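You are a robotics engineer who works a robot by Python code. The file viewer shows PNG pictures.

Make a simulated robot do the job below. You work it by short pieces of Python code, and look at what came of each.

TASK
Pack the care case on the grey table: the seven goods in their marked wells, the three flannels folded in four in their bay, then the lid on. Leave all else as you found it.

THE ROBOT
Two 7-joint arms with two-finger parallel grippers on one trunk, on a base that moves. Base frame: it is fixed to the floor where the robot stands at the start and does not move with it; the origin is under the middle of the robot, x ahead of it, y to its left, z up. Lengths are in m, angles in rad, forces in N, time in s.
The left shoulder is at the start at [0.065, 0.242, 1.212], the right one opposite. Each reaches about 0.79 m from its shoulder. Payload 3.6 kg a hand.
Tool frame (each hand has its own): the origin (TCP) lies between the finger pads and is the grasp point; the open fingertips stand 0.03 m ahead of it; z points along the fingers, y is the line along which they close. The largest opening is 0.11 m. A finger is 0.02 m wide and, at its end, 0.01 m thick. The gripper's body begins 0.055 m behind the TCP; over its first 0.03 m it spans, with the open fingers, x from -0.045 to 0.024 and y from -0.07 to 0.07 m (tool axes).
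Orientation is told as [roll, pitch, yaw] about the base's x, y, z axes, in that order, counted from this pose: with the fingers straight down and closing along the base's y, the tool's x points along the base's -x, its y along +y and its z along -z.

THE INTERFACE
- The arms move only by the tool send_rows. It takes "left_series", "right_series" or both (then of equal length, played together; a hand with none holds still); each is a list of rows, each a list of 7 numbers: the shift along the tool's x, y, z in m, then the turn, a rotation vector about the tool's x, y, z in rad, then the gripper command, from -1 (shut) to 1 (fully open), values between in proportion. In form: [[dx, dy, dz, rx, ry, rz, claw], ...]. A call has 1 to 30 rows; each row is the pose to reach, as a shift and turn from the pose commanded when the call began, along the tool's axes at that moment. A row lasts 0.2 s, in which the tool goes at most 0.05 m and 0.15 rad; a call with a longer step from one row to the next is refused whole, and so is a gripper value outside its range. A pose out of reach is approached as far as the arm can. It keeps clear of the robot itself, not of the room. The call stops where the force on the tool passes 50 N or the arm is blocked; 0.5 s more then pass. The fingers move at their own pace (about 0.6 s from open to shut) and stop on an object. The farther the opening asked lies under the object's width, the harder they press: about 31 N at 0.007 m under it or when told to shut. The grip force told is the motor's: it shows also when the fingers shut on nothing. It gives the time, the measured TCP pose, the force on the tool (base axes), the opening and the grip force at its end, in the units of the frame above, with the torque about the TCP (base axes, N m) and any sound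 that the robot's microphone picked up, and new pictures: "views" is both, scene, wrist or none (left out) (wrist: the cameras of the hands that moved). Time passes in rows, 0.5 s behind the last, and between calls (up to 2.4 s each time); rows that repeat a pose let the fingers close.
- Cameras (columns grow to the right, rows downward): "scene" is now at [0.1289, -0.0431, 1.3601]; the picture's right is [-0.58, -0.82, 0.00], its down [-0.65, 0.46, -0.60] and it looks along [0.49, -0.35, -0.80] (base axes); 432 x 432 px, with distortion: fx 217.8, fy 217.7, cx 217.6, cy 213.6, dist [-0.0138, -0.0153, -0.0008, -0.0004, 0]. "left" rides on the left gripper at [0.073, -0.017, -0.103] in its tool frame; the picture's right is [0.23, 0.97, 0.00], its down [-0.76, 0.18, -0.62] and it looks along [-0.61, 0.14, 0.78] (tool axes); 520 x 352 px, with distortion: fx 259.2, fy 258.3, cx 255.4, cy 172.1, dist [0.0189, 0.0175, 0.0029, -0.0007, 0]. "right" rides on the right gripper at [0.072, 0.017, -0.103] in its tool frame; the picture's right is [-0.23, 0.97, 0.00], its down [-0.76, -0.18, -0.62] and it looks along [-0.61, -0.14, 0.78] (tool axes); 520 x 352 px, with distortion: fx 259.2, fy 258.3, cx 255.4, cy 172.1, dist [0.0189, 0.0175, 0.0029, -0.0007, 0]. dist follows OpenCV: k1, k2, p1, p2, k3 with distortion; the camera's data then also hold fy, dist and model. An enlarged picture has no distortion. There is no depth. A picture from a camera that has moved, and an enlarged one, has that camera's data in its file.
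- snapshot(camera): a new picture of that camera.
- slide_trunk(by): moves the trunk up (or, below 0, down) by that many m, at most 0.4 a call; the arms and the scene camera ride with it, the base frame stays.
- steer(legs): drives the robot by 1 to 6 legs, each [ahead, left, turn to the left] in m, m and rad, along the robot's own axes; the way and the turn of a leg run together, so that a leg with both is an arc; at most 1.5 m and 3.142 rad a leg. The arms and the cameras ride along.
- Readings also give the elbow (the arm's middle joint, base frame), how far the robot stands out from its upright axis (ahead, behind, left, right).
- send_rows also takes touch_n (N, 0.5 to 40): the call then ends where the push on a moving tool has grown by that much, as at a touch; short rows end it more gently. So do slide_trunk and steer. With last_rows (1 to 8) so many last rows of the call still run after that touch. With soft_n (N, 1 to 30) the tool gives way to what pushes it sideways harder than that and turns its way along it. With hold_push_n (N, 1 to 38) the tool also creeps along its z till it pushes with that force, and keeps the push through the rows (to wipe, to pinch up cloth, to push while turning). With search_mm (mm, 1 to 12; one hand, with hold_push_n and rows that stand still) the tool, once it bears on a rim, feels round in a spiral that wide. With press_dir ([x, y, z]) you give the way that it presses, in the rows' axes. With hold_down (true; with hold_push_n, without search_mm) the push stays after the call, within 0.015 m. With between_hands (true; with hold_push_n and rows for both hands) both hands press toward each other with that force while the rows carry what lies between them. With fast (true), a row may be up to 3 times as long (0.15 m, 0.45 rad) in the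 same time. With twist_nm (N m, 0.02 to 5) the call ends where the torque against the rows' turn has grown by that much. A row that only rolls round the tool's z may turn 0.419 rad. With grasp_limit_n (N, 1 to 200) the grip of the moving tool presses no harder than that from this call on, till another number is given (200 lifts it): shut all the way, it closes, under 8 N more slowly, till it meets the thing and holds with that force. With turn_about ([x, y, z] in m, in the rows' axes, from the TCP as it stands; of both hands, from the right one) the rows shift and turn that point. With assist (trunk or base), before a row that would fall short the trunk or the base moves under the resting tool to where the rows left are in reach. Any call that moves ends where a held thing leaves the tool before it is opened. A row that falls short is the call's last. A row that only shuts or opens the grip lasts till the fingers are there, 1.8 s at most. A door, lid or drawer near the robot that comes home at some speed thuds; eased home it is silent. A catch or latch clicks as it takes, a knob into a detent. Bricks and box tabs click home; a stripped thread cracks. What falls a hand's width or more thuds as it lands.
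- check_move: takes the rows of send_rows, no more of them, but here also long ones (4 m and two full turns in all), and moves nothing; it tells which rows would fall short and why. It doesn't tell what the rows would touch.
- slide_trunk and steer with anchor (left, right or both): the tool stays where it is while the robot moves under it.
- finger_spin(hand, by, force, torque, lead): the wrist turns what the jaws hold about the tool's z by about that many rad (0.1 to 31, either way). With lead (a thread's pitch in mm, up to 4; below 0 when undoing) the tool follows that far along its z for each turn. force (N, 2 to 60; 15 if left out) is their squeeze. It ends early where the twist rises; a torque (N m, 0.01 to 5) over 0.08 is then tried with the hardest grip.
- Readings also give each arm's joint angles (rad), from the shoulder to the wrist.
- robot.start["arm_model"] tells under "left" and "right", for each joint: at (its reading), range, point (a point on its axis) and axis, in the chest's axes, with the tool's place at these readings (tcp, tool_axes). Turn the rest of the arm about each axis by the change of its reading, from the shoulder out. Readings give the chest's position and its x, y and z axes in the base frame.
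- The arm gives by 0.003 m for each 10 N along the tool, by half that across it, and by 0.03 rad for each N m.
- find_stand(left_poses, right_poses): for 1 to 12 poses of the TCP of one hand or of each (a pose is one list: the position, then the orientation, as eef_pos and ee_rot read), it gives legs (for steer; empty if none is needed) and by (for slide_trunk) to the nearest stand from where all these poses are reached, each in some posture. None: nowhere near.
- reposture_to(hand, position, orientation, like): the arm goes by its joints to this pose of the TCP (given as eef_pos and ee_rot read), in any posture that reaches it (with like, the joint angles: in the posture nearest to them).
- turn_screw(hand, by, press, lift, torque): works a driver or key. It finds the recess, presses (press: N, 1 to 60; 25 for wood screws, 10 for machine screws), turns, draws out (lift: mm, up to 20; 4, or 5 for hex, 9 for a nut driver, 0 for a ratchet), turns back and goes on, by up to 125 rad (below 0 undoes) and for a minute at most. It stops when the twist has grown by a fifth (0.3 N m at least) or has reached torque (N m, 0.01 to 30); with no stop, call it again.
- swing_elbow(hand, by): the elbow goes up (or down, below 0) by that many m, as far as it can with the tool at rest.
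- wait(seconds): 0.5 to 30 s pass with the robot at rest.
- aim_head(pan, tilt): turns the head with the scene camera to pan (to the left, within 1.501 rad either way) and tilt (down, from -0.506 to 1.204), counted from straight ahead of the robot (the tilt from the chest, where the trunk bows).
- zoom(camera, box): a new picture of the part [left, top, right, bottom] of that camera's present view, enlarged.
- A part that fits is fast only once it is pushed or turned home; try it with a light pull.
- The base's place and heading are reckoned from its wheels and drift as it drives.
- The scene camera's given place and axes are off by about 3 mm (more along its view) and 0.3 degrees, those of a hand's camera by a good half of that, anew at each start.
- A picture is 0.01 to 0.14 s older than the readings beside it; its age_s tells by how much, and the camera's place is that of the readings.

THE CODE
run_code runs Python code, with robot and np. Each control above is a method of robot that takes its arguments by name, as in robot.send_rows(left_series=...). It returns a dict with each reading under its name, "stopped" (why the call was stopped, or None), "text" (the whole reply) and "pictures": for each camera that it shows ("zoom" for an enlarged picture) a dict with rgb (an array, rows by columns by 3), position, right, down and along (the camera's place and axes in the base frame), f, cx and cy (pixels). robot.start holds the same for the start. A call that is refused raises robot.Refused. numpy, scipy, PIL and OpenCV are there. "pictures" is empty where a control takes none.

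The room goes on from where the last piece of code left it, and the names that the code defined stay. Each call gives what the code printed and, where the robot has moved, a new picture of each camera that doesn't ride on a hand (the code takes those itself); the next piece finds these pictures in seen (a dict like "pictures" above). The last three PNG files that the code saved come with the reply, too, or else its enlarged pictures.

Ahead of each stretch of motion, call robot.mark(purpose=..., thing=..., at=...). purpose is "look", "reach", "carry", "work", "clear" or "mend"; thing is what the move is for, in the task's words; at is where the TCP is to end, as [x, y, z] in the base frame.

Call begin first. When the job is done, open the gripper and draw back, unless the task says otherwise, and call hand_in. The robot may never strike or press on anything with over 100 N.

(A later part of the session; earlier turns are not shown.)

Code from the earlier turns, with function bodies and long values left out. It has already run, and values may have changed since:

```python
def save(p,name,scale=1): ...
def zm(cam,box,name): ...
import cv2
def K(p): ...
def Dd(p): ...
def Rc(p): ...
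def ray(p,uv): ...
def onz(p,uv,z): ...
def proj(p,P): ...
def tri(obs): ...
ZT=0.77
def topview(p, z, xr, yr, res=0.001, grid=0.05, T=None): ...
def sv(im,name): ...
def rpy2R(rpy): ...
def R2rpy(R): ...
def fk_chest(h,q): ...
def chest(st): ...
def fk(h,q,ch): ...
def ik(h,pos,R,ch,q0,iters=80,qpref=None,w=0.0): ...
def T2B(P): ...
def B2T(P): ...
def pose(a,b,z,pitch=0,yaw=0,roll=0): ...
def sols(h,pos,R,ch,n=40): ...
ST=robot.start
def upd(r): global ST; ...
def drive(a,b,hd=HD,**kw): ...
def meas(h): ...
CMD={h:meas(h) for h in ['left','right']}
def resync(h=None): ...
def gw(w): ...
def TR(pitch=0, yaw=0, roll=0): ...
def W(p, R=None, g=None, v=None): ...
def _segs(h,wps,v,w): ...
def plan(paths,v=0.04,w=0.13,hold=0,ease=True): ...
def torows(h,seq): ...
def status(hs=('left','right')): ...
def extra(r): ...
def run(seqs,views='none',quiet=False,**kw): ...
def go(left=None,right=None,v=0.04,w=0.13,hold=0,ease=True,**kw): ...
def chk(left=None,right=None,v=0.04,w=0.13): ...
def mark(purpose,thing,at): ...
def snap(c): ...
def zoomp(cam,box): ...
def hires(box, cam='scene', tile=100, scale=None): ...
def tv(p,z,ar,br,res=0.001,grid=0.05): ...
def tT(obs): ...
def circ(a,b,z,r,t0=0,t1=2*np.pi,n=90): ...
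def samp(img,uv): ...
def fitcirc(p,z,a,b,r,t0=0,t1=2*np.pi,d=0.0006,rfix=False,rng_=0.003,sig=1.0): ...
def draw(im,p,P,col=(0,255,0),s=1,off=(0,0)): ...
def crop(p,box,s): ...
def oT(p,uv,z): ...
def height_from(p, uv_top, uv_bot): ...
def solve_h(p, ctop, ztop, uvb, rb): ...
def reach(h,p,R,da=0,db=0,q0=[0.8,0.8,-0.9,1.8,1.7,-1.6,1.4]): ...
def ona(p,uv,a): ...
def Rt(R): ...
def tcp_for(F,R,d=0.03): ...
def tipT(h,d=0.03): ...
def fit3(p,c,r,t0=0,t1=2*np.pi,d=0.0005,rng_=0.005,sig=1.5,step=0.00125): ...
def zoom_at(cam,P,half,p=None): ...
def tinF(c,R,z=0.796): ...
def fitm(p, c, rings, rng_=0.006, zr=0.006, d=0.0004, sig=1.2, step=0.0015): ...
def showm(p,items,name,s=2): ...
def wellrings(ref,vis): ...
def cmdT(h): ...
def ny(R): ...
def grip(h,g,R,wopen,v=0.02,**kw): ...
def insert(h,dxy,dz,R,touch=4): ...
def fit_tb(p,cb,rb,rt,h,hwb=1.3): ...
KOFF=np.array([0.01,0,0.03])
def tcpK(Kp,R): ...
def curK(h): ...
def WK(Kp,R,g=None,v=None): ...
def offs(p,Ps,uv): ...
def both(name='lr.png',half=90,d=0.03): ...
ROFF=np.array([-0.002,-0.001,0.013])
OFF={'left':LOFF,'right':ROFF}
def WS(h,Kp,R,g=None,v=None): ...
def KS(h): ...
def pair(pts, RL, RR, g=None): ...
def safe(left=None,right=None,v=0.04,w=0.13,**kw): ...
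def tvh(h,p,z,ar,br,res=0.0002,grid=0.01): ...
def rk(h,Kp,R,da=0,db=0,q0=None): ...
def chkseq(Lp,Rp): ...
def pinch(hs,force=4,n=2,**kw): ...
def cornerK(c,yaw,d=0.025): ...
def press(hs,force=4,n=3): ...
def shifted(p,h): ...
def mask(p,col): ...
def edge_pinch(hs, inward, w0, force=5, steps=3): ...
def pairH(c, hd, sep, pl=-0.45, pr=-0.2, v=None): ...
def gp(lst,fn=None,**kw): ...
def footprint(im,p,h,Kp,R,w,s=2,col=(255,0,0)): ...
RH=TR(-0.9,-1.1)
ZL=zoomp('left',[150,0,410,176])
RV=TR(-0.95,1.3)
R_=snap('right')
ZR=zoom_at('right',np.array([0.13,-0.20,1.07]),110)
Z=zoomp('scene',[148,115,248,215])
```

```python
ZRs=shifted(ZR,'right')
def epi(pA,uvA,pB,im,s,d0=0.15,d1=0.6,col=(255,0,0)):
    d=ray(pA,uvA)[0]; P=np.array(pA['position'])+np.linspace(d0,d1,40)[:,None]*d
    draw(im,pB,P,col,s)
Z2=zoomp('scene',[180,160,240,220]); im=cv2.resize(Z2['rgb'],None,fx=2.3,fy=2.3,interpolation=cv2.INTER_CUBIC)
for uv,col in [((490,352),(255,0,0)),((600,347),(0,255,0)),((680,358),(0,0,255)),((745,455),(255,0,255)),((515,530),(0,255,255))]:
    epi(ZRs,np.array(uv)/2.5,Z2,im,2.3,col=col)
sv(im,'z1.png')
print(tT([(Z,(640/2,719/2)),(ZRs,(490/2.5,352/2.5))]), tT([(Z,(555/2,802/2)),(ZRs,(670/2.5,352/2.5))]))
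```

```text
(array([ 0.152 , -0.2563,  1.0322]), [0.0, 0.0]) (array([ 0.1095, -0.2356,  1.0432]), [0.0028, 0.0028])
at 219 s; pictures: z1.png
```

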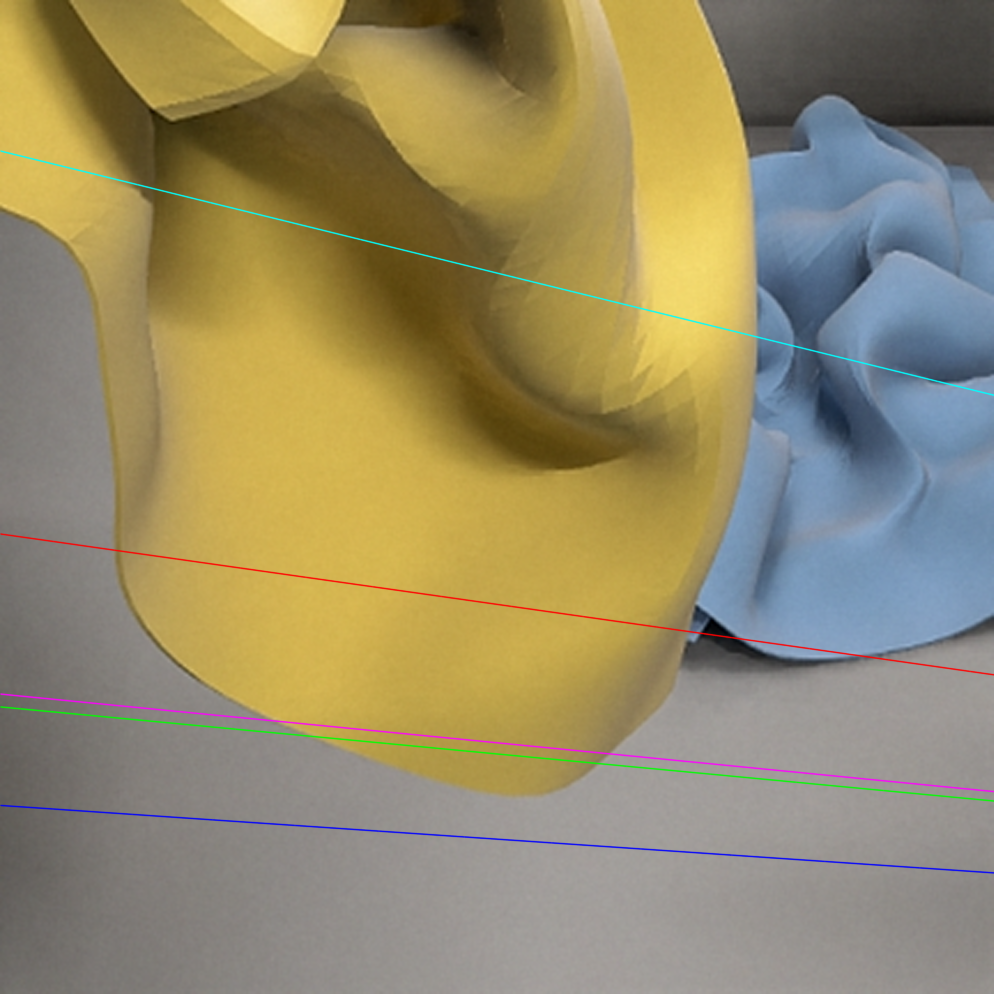

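```python
def WF(h,F,R,g=None,v=None): return W(tcp_for(np.array(F,float)+OFF[h],R),R,g,v)
RV=TR(-1.05,1.4)
F=np.array([0.131,-0.226,1.046])
mark("mend","yellow flannel's hanging edge",tcp_for(F+ROFF,RV))
safe(right=[WF('right',F+[-0.008,-0.05,0.01],RV,gw(0.08)),WF('right',F,RV,gw(0.08),0.02)],v=0.03)
ZR=zoom_at('right',tipT('right'),110); save(ZR,'z2.png',2)
Z=zoomp('scene',[158,125,268,235]); save(Z,'z1.png',2)
```

```text
CHECK 8 rows: every row is in reach
R T [ 0.124  -0.2519  1.073 ] rpy [-0.001 -1.047  1.399] F [ 3.  -1.  -0.2] w 0.081 gf 0.0 q [ 1.43  0.74 -1.38  2.01  1.81 -0.73 -0.07] elb [-0.02 -0.68  1.15]
  >> right joints allow a turn about the tool's z of: [4.014, -2.967]
at 221 s; pictures: scene, z2.png, z1.png
```

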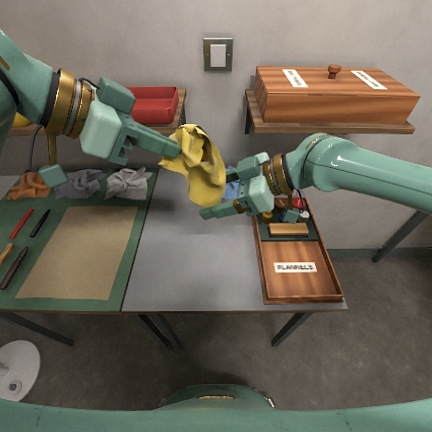

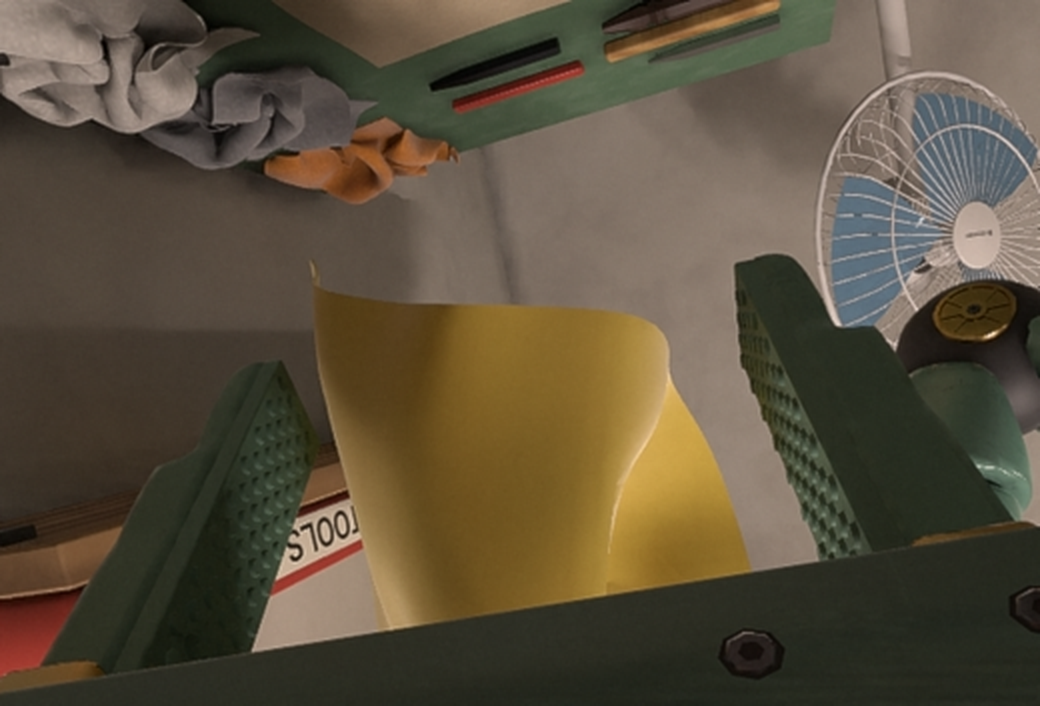

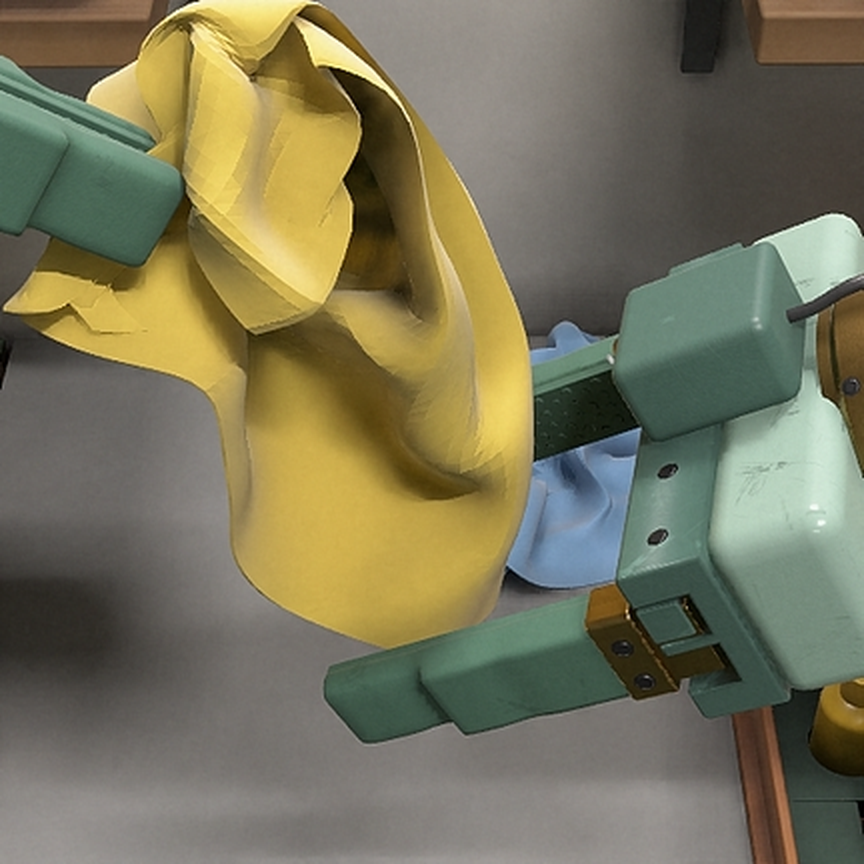

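```python
import time, inspect
status()
```

```text
L T [ 0.1057 -0.1705  1.1915] rpy [-0.    -0.899 -1.093] F [0.3 0.2 0. ] w 0.0035 gf 27.8 q [ 1.18  0.57 -0.55  2.22  1.93 -1.85  0.81] elb [-0.02  0.15  1.1 ]
R T [ 0.124  -0.2519  1.073 ] rpy [-0.001 -1.047  1.399] F [ 3.  -1.  -0.2] w 0.081 gf 0.0 q [ 1.43  0.74 -1.38  2.01  1.81 -0.73 -0.07] elb [-0.02 -0.68  1.15]
at 221 s; pictures: none, as the robot has not moved
```

```python
save(snap('scene'),'s.png',2); save(snap('right'),'r.png',2); save(snap('left'),'l.png',2)
print(KOFF)
```

```text
[0.01 0.   0.03]
at 221 s; pictures: s.png, r.png, l.png
```

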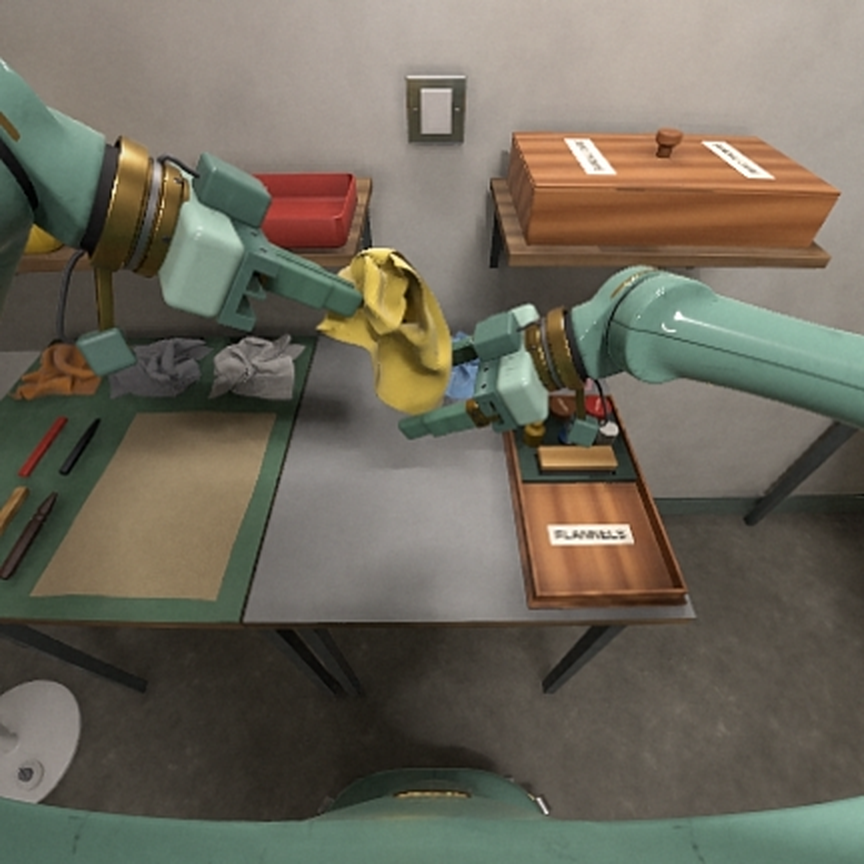

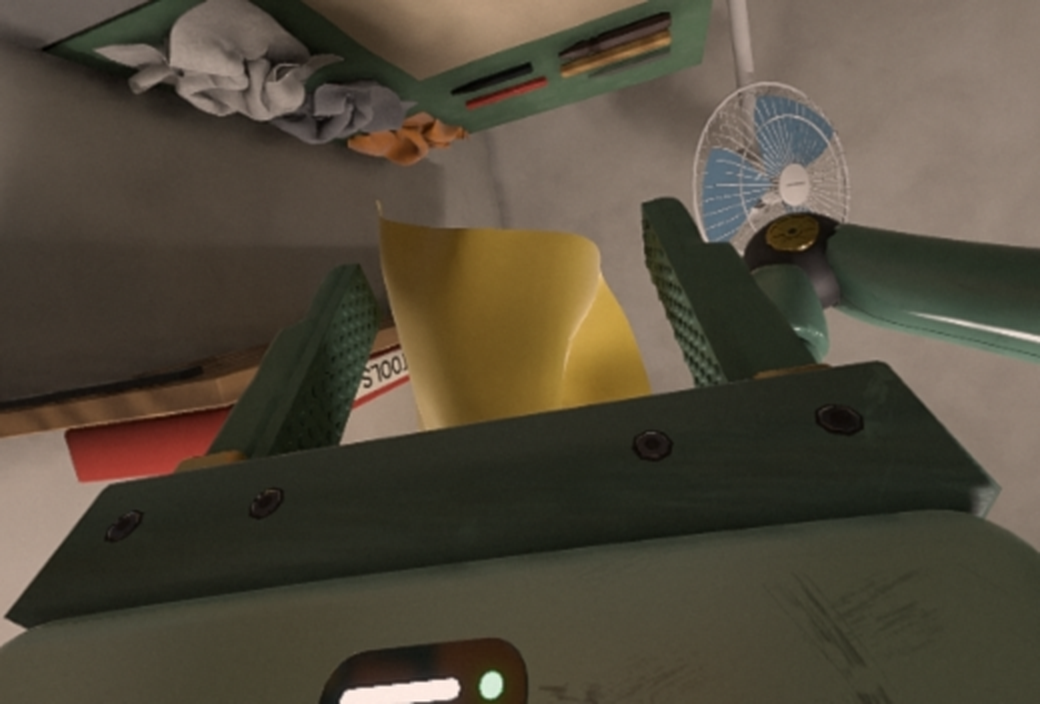

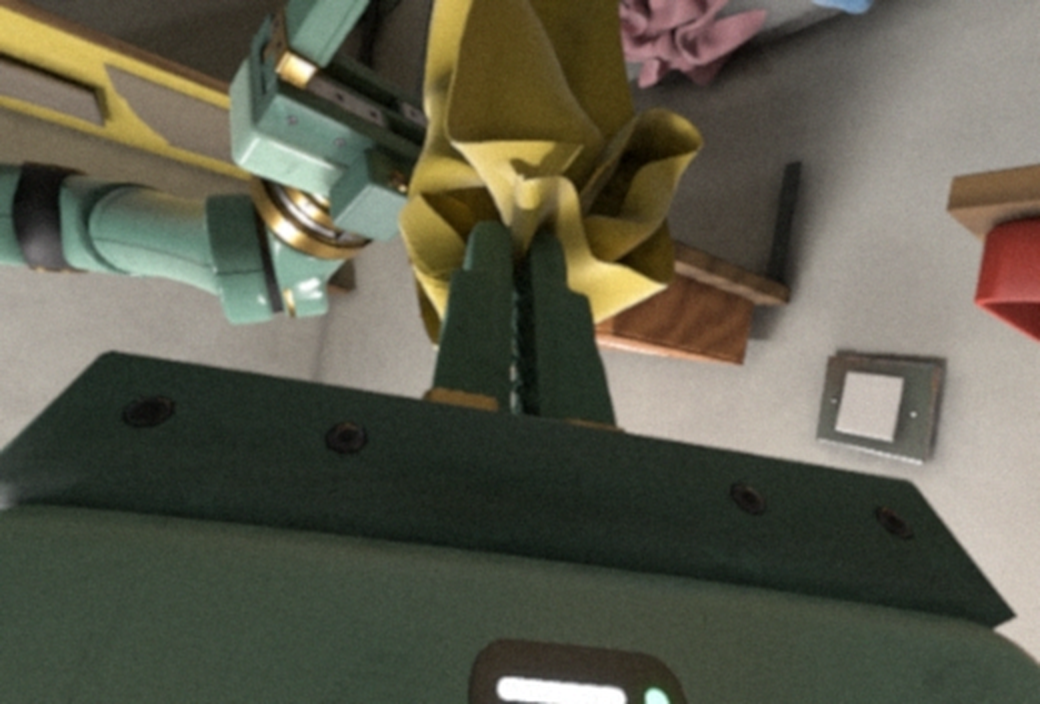

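```python
p=hires([140,110,270,230],tile=72); print(p['rgb'].shape); save(p,'h.png',1)
print(tipT('right')-OFF['right'], tipT('left')-OFF['left'])
```

```text
(720, 781, 3)
[ 0.1305 -0.2253  1.045 ] [ 0.1225 -0.1754  1.1623]
at 221 s; pictures: h.png
```

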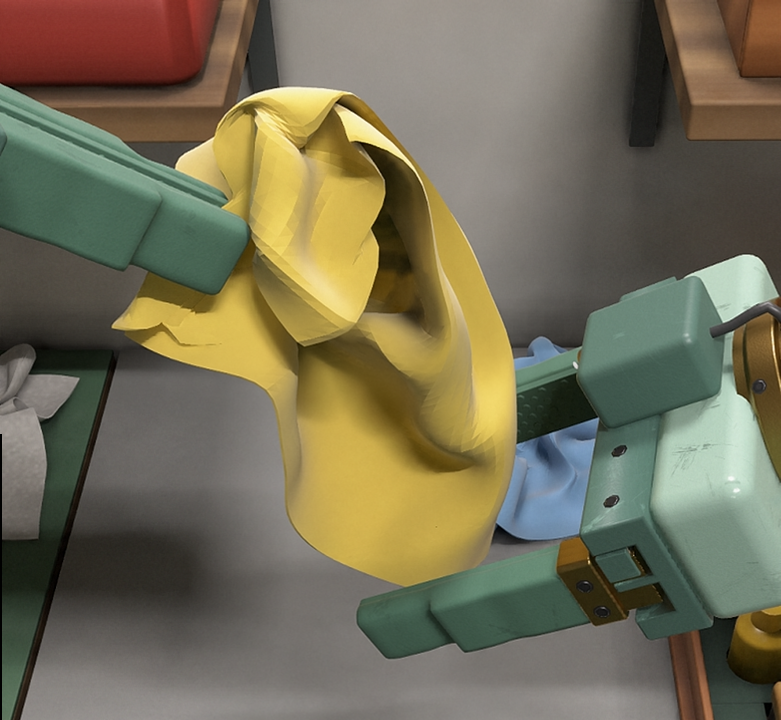

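```python
RV=TR(-1.05,1.4)
F=np.array([0.131,-0.222,1.060])
mark('mend','yellow flannel: take its free edge',tcp_for(F+OFF['right'],RV))
seq=plan({'right':[WF('right',F,RV,gw(0.07))]},v=0.03)
seq['right'].append((seq['right'][-1][0],seq['right'][-1][1],-1.0))
seq['right'].append((seq['right'][-1][0],seq['right'][-1][1],-1.0))
r=run(seq)
p=hires([140,110,270,230],tile=72); save(p,'h.png',1); save(snap('right'),'r.png',2)
```

```text
R T [ 0.1243 -0.2483  1.0874] rpy [ 0.002 -1.045  1.394] F [ 2.8 -1.  -0.3] w 0.0026 gf 3.8 q [ 1.46  0.73 -1.38  2.01  1.82 -0.75 -0.04] elb [-0.02 -0.67  1.16]
  >> right joints allow a turn about the tool's z of: [4.014, -2.967]
at 227 s; pictures: scene, h.png, r.png
```

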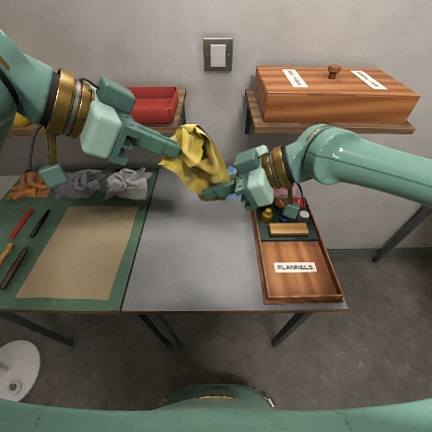

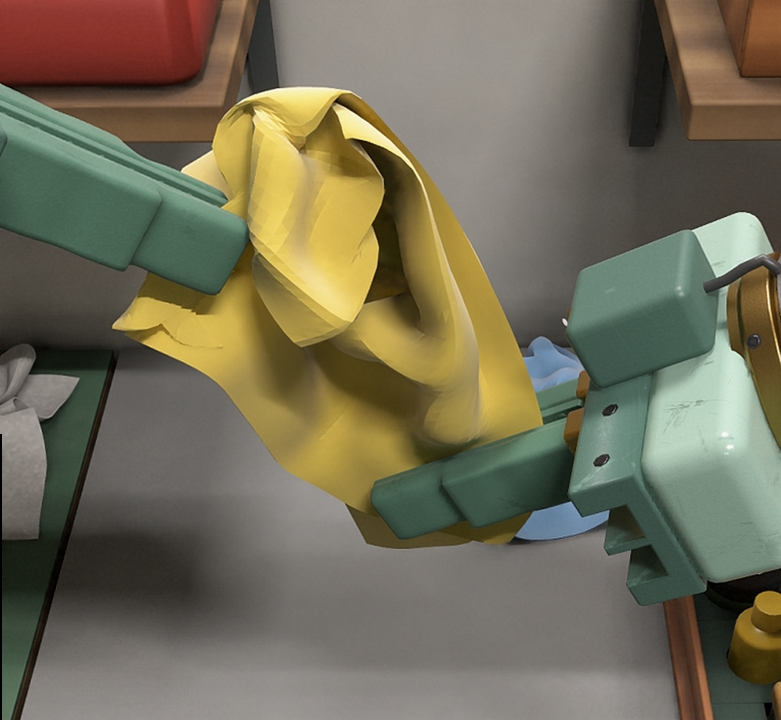

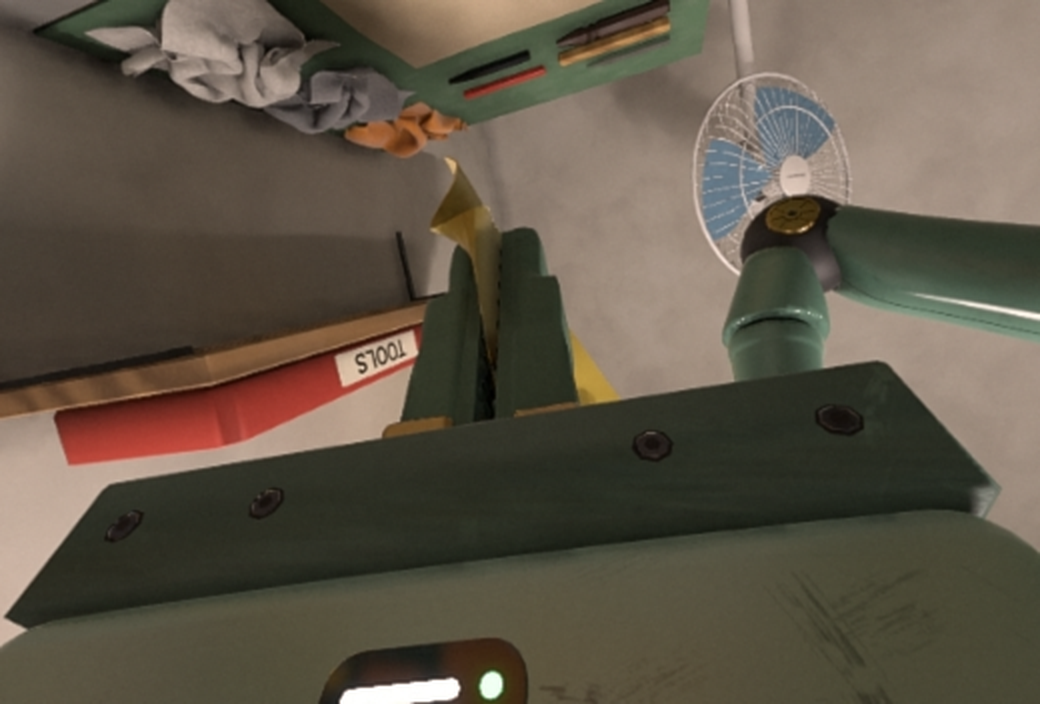

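```python
F=np.array([0.131,-0.345,1.13])
mark('work','yellow flannel: draw it open',tcp_for(F+OFF['right'],RV))
r=safe(right=[WF('right',F,RV,-1.0)],v=0.02,touch_n=4)
print(r['stopped'])
p=hires([140,100,310,230],tile=72); save(p,'h.png',1); save(snap('left'),'l.png',2)
```

```text
CHECK 9 rows: every row is in reach
R T [ 0.1243 -0.3209  1.1294] rpy [-0.002 -1.044  1.399] F [-0.1  0.2  0. ] w 0.0026 gf 3.9 q [ 1.48  0.92 -1.26  2.05  2.13 -0.89 -0.2 ] elb [-0.06 -0.72  1.17]
  >> right joints allow a turn about the tool's z of: [4.014, -3.142]
  >> stopped in row 6 (right hand): the force on the tool changed by as much as was asked; the commanded pose now lies on the row's line, as far along as the tool got
stopped in row 6 (right hand): the force on the tool changed by as much as was asked; the commanded pose now lies on the row's line, as far along as the tool got
at 232 s; pictures: scene, h.png, l.png
```

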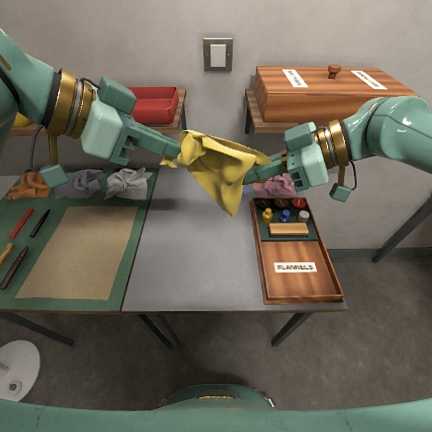

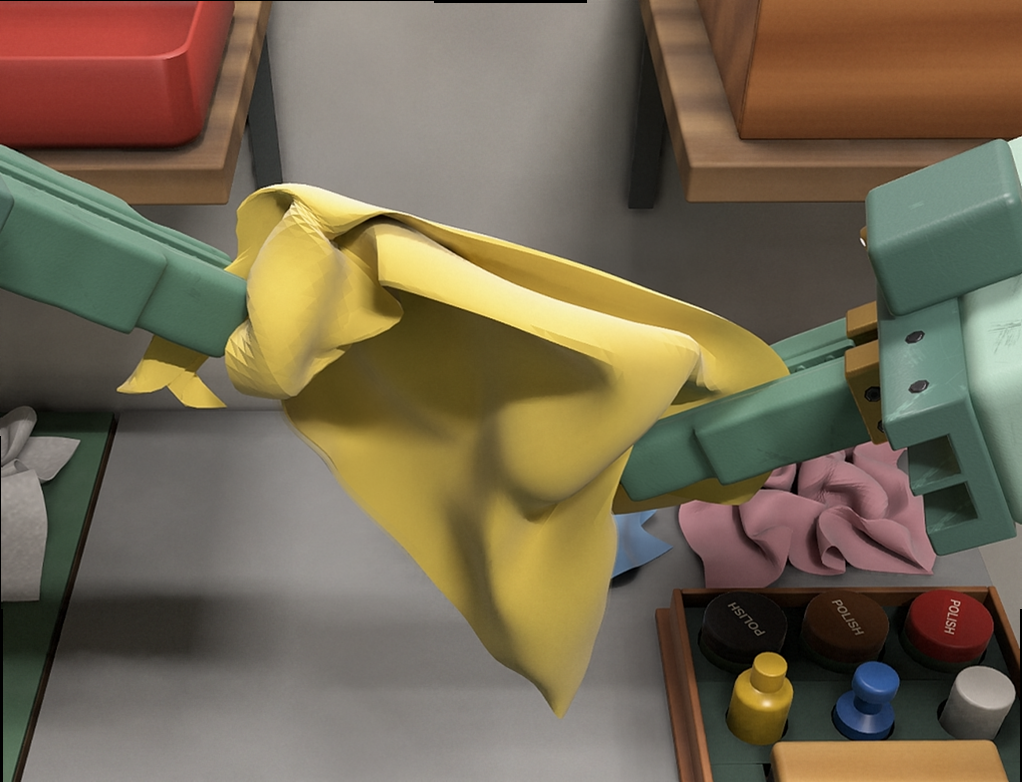

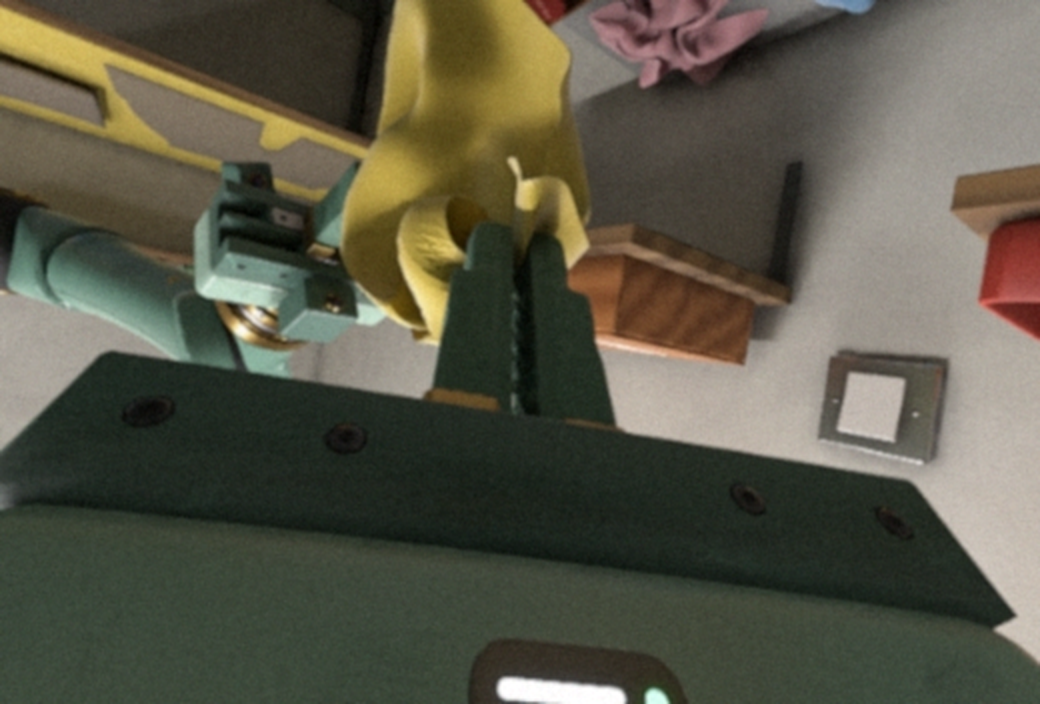

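```python
RL=CMD['left'][1]
Fl=tipT('left')-OFF['left']
F1=Fl+np.array([-0.003,0.005,0.003]); F2=np.array([0.09,-0.12,1.16])
mark('clear','yellow flannel: let the bunched corners drop',tcp_for(F2+OFF['left'],RL))
r=safe(left=[WF('left',F1,RL,gw(0.04),0.003),WF('left',F2,RL,gw(0.05))],v=0.03)
p=hires([160,110,320,250],tile=72); save(p,'h.png',1); save(snap('left'),'l.png',2); save(snap('right'),'r.png',2)
```

```text
CHECK 5 rows: every row is in reach
L T [ 0.0726 -0.1166  1.1877] rpy [-0.005 -0.904 -1.084] F [0.2 0.1 0.7] w 0.0502 gf 0.0 q [ 1.06  0.76 -0.38  2.35  2.07 -1.81  0.77] elb [-0.06  0.2   1.09]
  >> left joints allow a turn about the tool's z of: [4.363, -2.443]
at 235 s; pictures: scene, h.png, l.png, r.png
```

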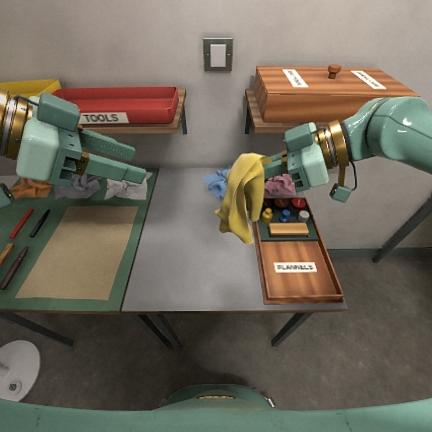

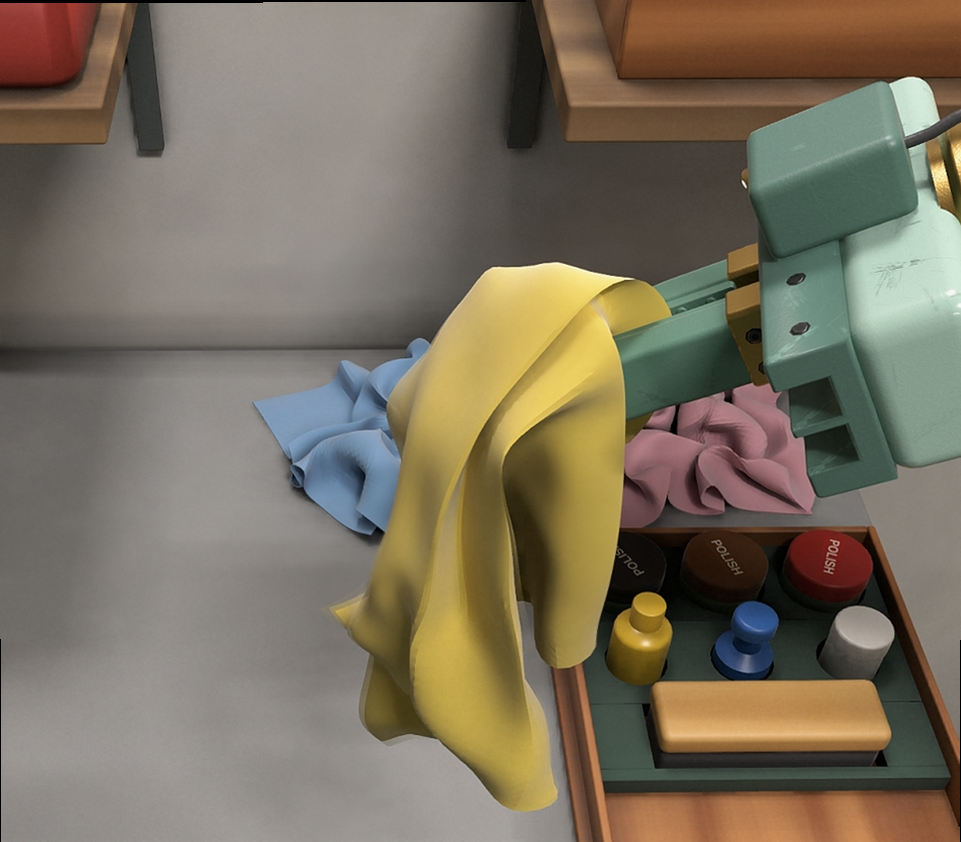

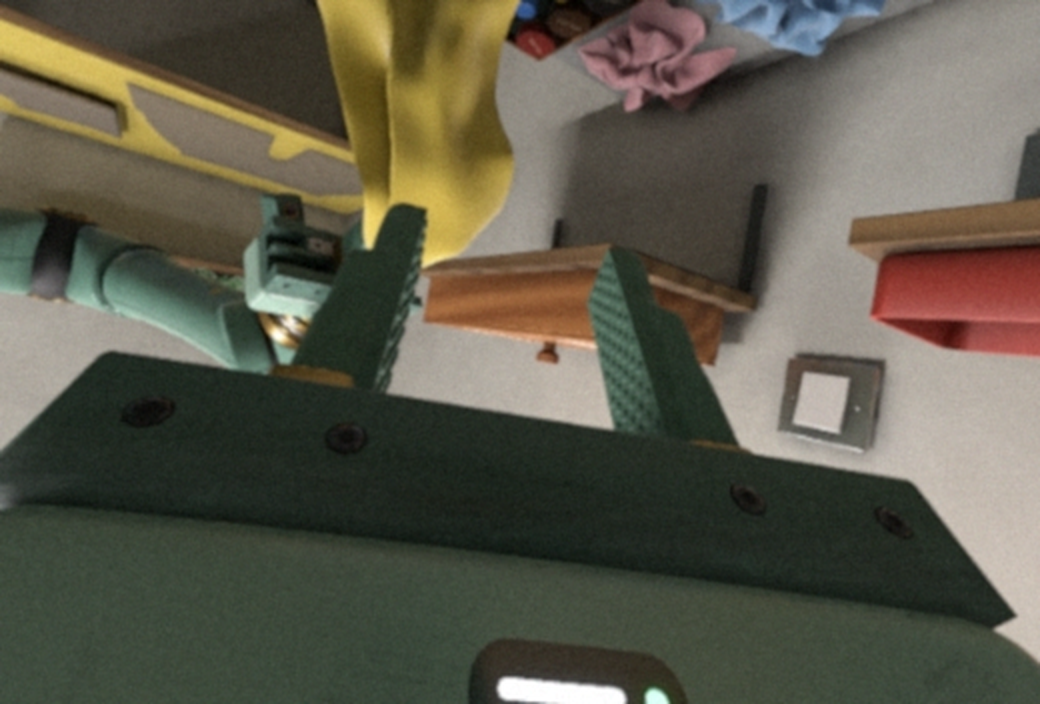

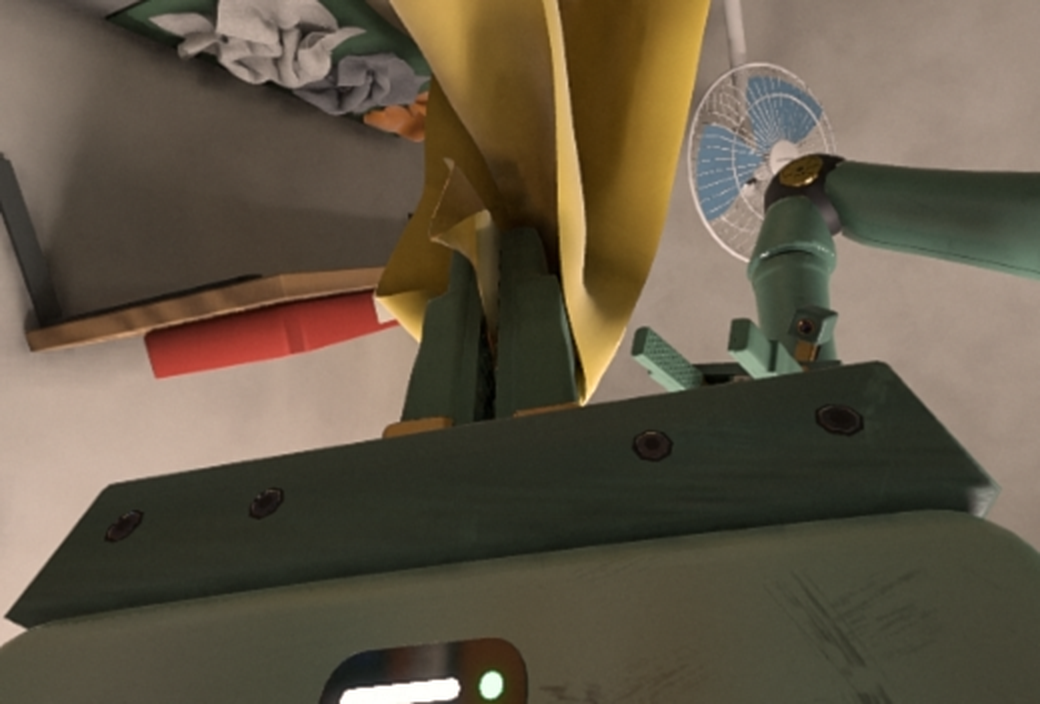

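```python
p=hires([190,140,290,250],tile=60); save(p,'h.png',1); PH=p; print(p['rgb'].shape)
```

```text
(792, 720, 3)
at 235 s; pictures: h.png
```

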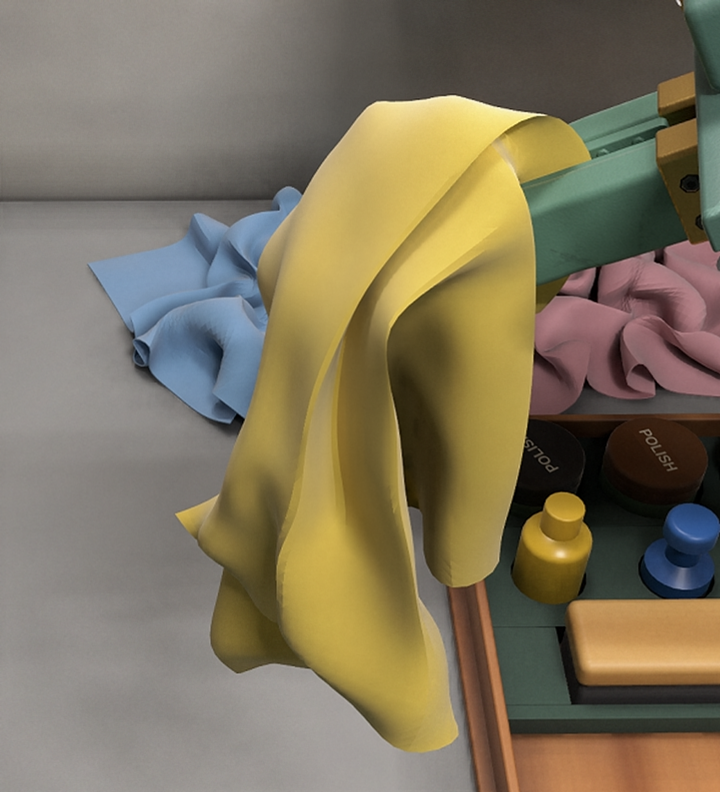

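```python
for uv in [(175,515),(430,750),(470,585),(235,672)]:
    print(uv,[ona(PH,uv,a).round(3) for a in (0.09,0.12,0.15,0.18,0.21)])
RL=TR(-1.15,-1.1)
F=np.array([0.11,-0.135,0.96])
chk(left=[WF('left',F,RL,gw(0.06))])
print(ST.keys() if isinstance(ST,dict) else ST)
```

```text
(175, 515) [array([ 0.09 , -0.24 ,  1.058]), array([ 0.12 , -0.24 ,  1.025]), array([ 0.15 , -0.239,  0.991]), array([ 0.18 , -0.238,  0.958]), array([ 0.21 , -0.237,  0.924])]
(430, 750) [array([ 0.09 , -0.32 ,  0.947]), array([ 0.12 , -0.328,  0.901]), array([ 0.15 , -0.336,  0.856]), array([ 0.18 , -0.344,  0.81 ]), array([ 0.21 , -0.352,  0.764])]
(470, 585) [array([ 0.09 , -0.322,  1.029]), array([ 0.12 , -0.33 ,  0.993]), array([ 0.15 , -0.338,  0.956]), array([ 0.18 , -0.346,  0.919]), array([ 0.21 , -0.354,  0.883])]
(235, 672) [array([ 0.09 , -0.257,  0.988]), array([ 0.12 , -0.258,  0.947]), array([ 0.15 , -0.26 ,  0.906]), array([ 0.18 , -0.261,  0.865]), array([ 0.21 , -0.262,  0.824])]
CHECK 7 rows: every row is in reach
dict_keys(['stopped', 'text', 't', 'left_eef_pos', 'left_ee_rot', 'left_contact_force', 'left_ft_torque', 'left_width', 'left_grip_force', 'left_joint angles', 'left_elbow', 'right_eef_pos', 'right_ee_rot', 'right_contact_force', 'right_ft_torque', 'right_width', 'right_grip_force', 'right_joint angles', 'right_elbow', "left joints allow a turn about the tool's z of", 'trunk travel left (down, up)', 'robot x, y, heading', 'stands out', 'chest position', 'chest axes', 'head pan, tilt', 'pictures'])
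at 235 s; pictures: scene
```

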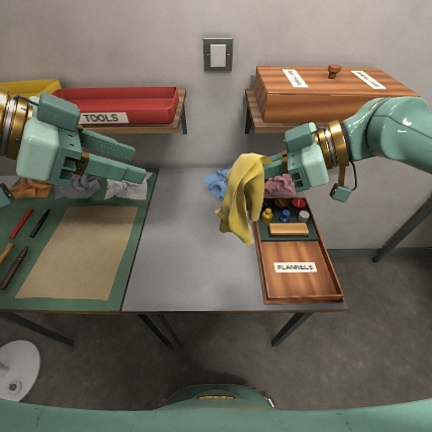

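```python
F=np.array([0.11,-0.145,0.965])
mark('reach','yellow flannel: hanging corner',tcp_for(F+OFF['left'],RL))
r=safe(left=[WF('left',F,RL,gw(0.06))])
PH=hires([190,140,290,250],tile=60); save(PH,'h.png',1); PL=snap('left'); save(PL,'l.png',2)
```

```text
CHECK 7 rows: every row is in reach
L T [ 0.0906 -0.1387  0.9864] rpy [-0.007 -1.147 -1.09 ] F [0.3 0.2 0.4] w 0.0595 gf 0.0 q [ 0.18  0.39 -0.15  2.24  1.54 -1.44 -0.16] elb [-0.22  0.11  0.92]
  >> left joints allow a turn about the tool's z of: [2.793, -3.142]
at 237 s; pictures: scene, h.png, l.png
```

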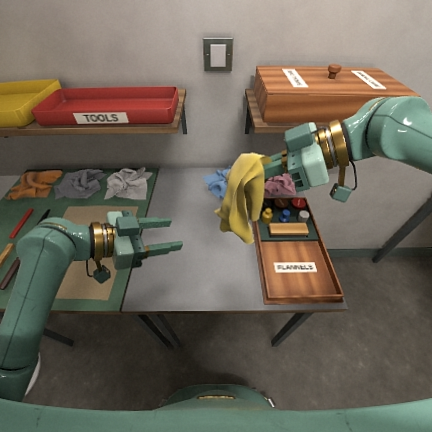

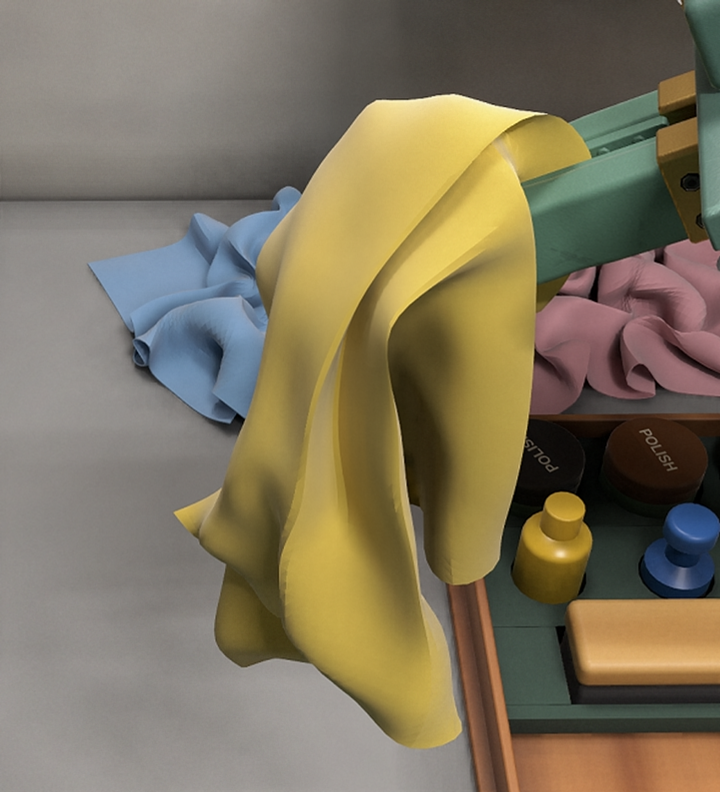

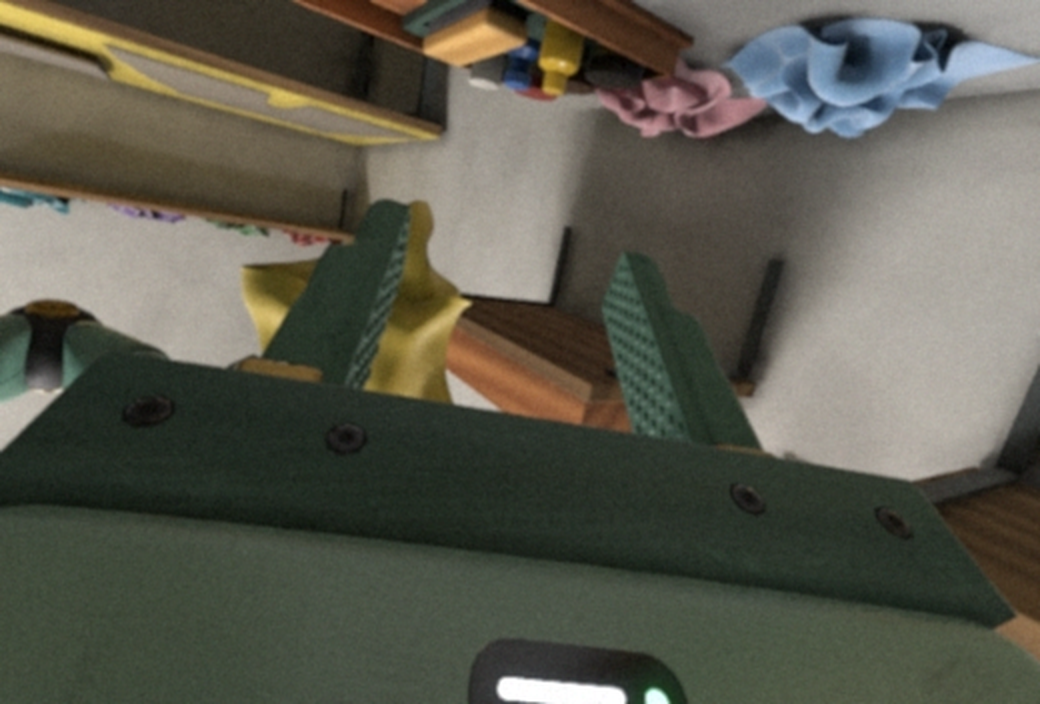

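```python
PLs=shifted(PL,'left')
print(tT([(PH,(175,513)),(PLs,(235.5,151.5))]))
print(tT([(PH,(235,667)),(PLs,(209,101))]))
print(tT([(PH,(430,748)),(PLs,(122,134))]))
z=zoomp('left',[110,85,290,207]); save(z,'z.png',2); print(z['rgb'].shape)
save(zoomp('scene',[205,195,250,240]),'z2.png',2)
```

```text
(array([ 0.1511, -0.2379,  0.9936]), [0.0021, 0.0021])
(array([ 0.1226, -0.2574,  0.9515]), [0.0031, 0.0031])
(array([ 0.0591, -0.3098,  1.0014]), [0.0038, 0.0038])
(353, 520, 3)
at 237 s; pictures: z.png, z2.png
```

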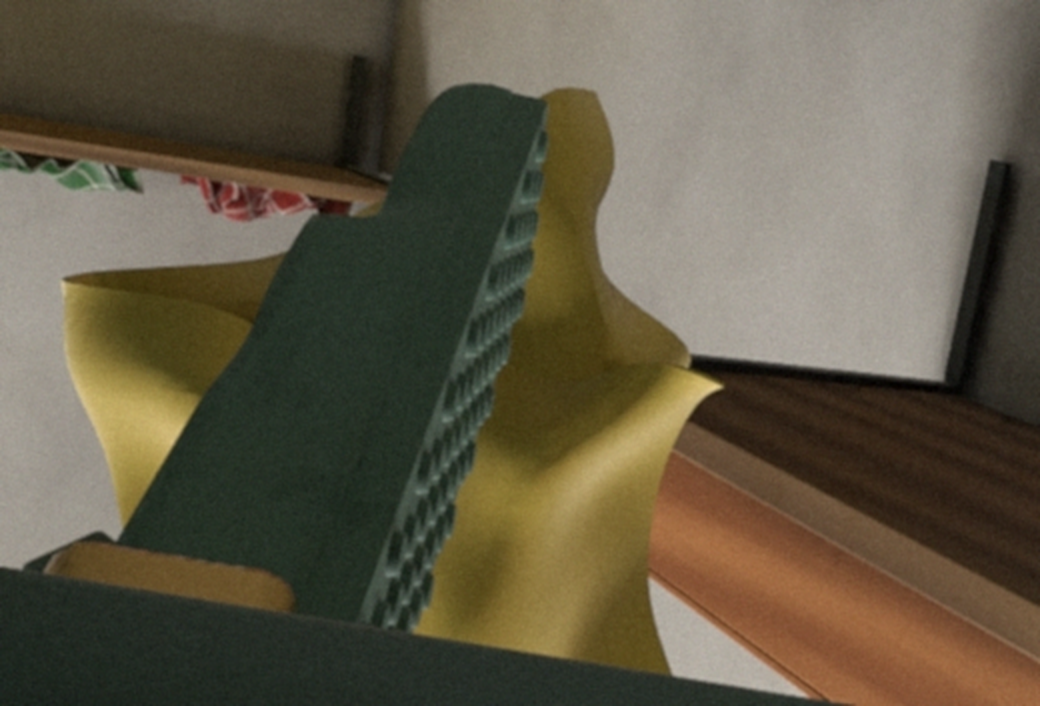

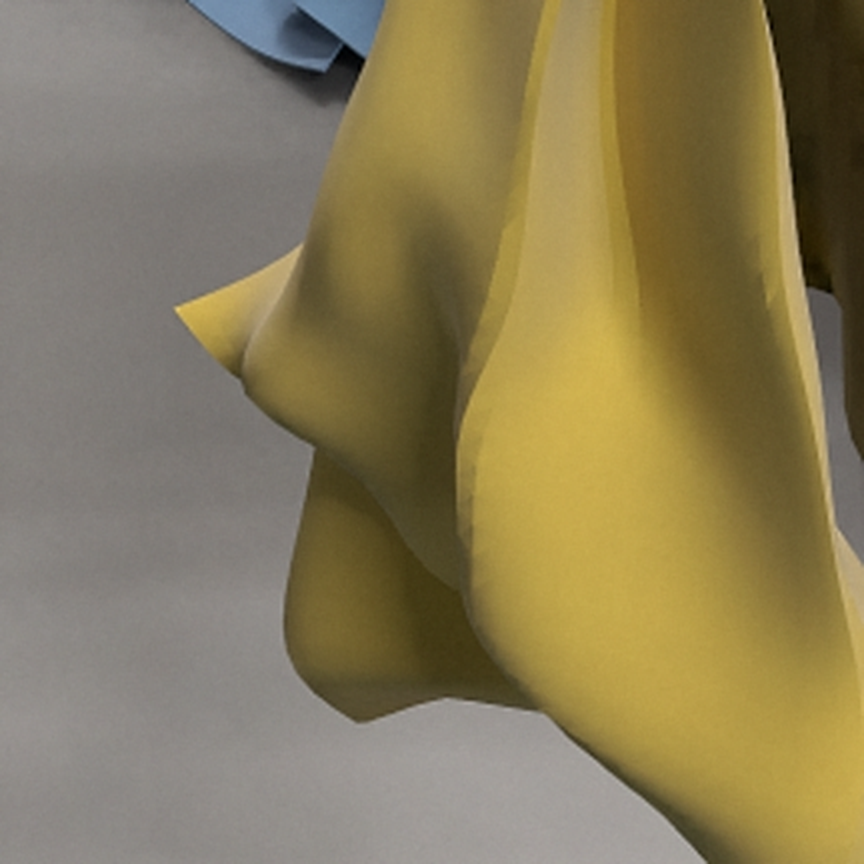

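```python
RL=TR(-1.15,-1.75)
tip=np.array([0.1511,-0.2379,0.9936])
zt=Rt(RL)[:,2]; print(zt)
F=tip+0.020*zt+np.array([-0.004,0,0.006])
F0=F-0.045*zt
mark('reach','yellow flannel: hanging corner',tcp_for(F+OFF['left'],RL))
r=safe(left=[WF('left',F0,RL,gw(0.05)),WF('left',F,RL,gw(0.05),0.015)])
save(zoomp('scene',[190,180,255,245]),'z2.png',2); save(zoomp('left',[170,70,350,192]),'z.png',2)
```

```text
[-0.1627 -0.8981 -0.4085]
CHECK 9 rows: every row is in reach
L T [ 0.1424 -0.2463  1.0134] rpy [-0.005 -1.15  -1.739] F [-0.1  0.2  0.2] w 0.0512 gf 0.1 q [ 0.77  0.24 -0.51  1.6   2.09 -1.74 -0.44] elb [-0.06  0.06  0.98]
  >> left joints allow a turn about the tool's z of: [2.967, -4.189]
at 239 s; pictures: scene, z2.png, z.png
```

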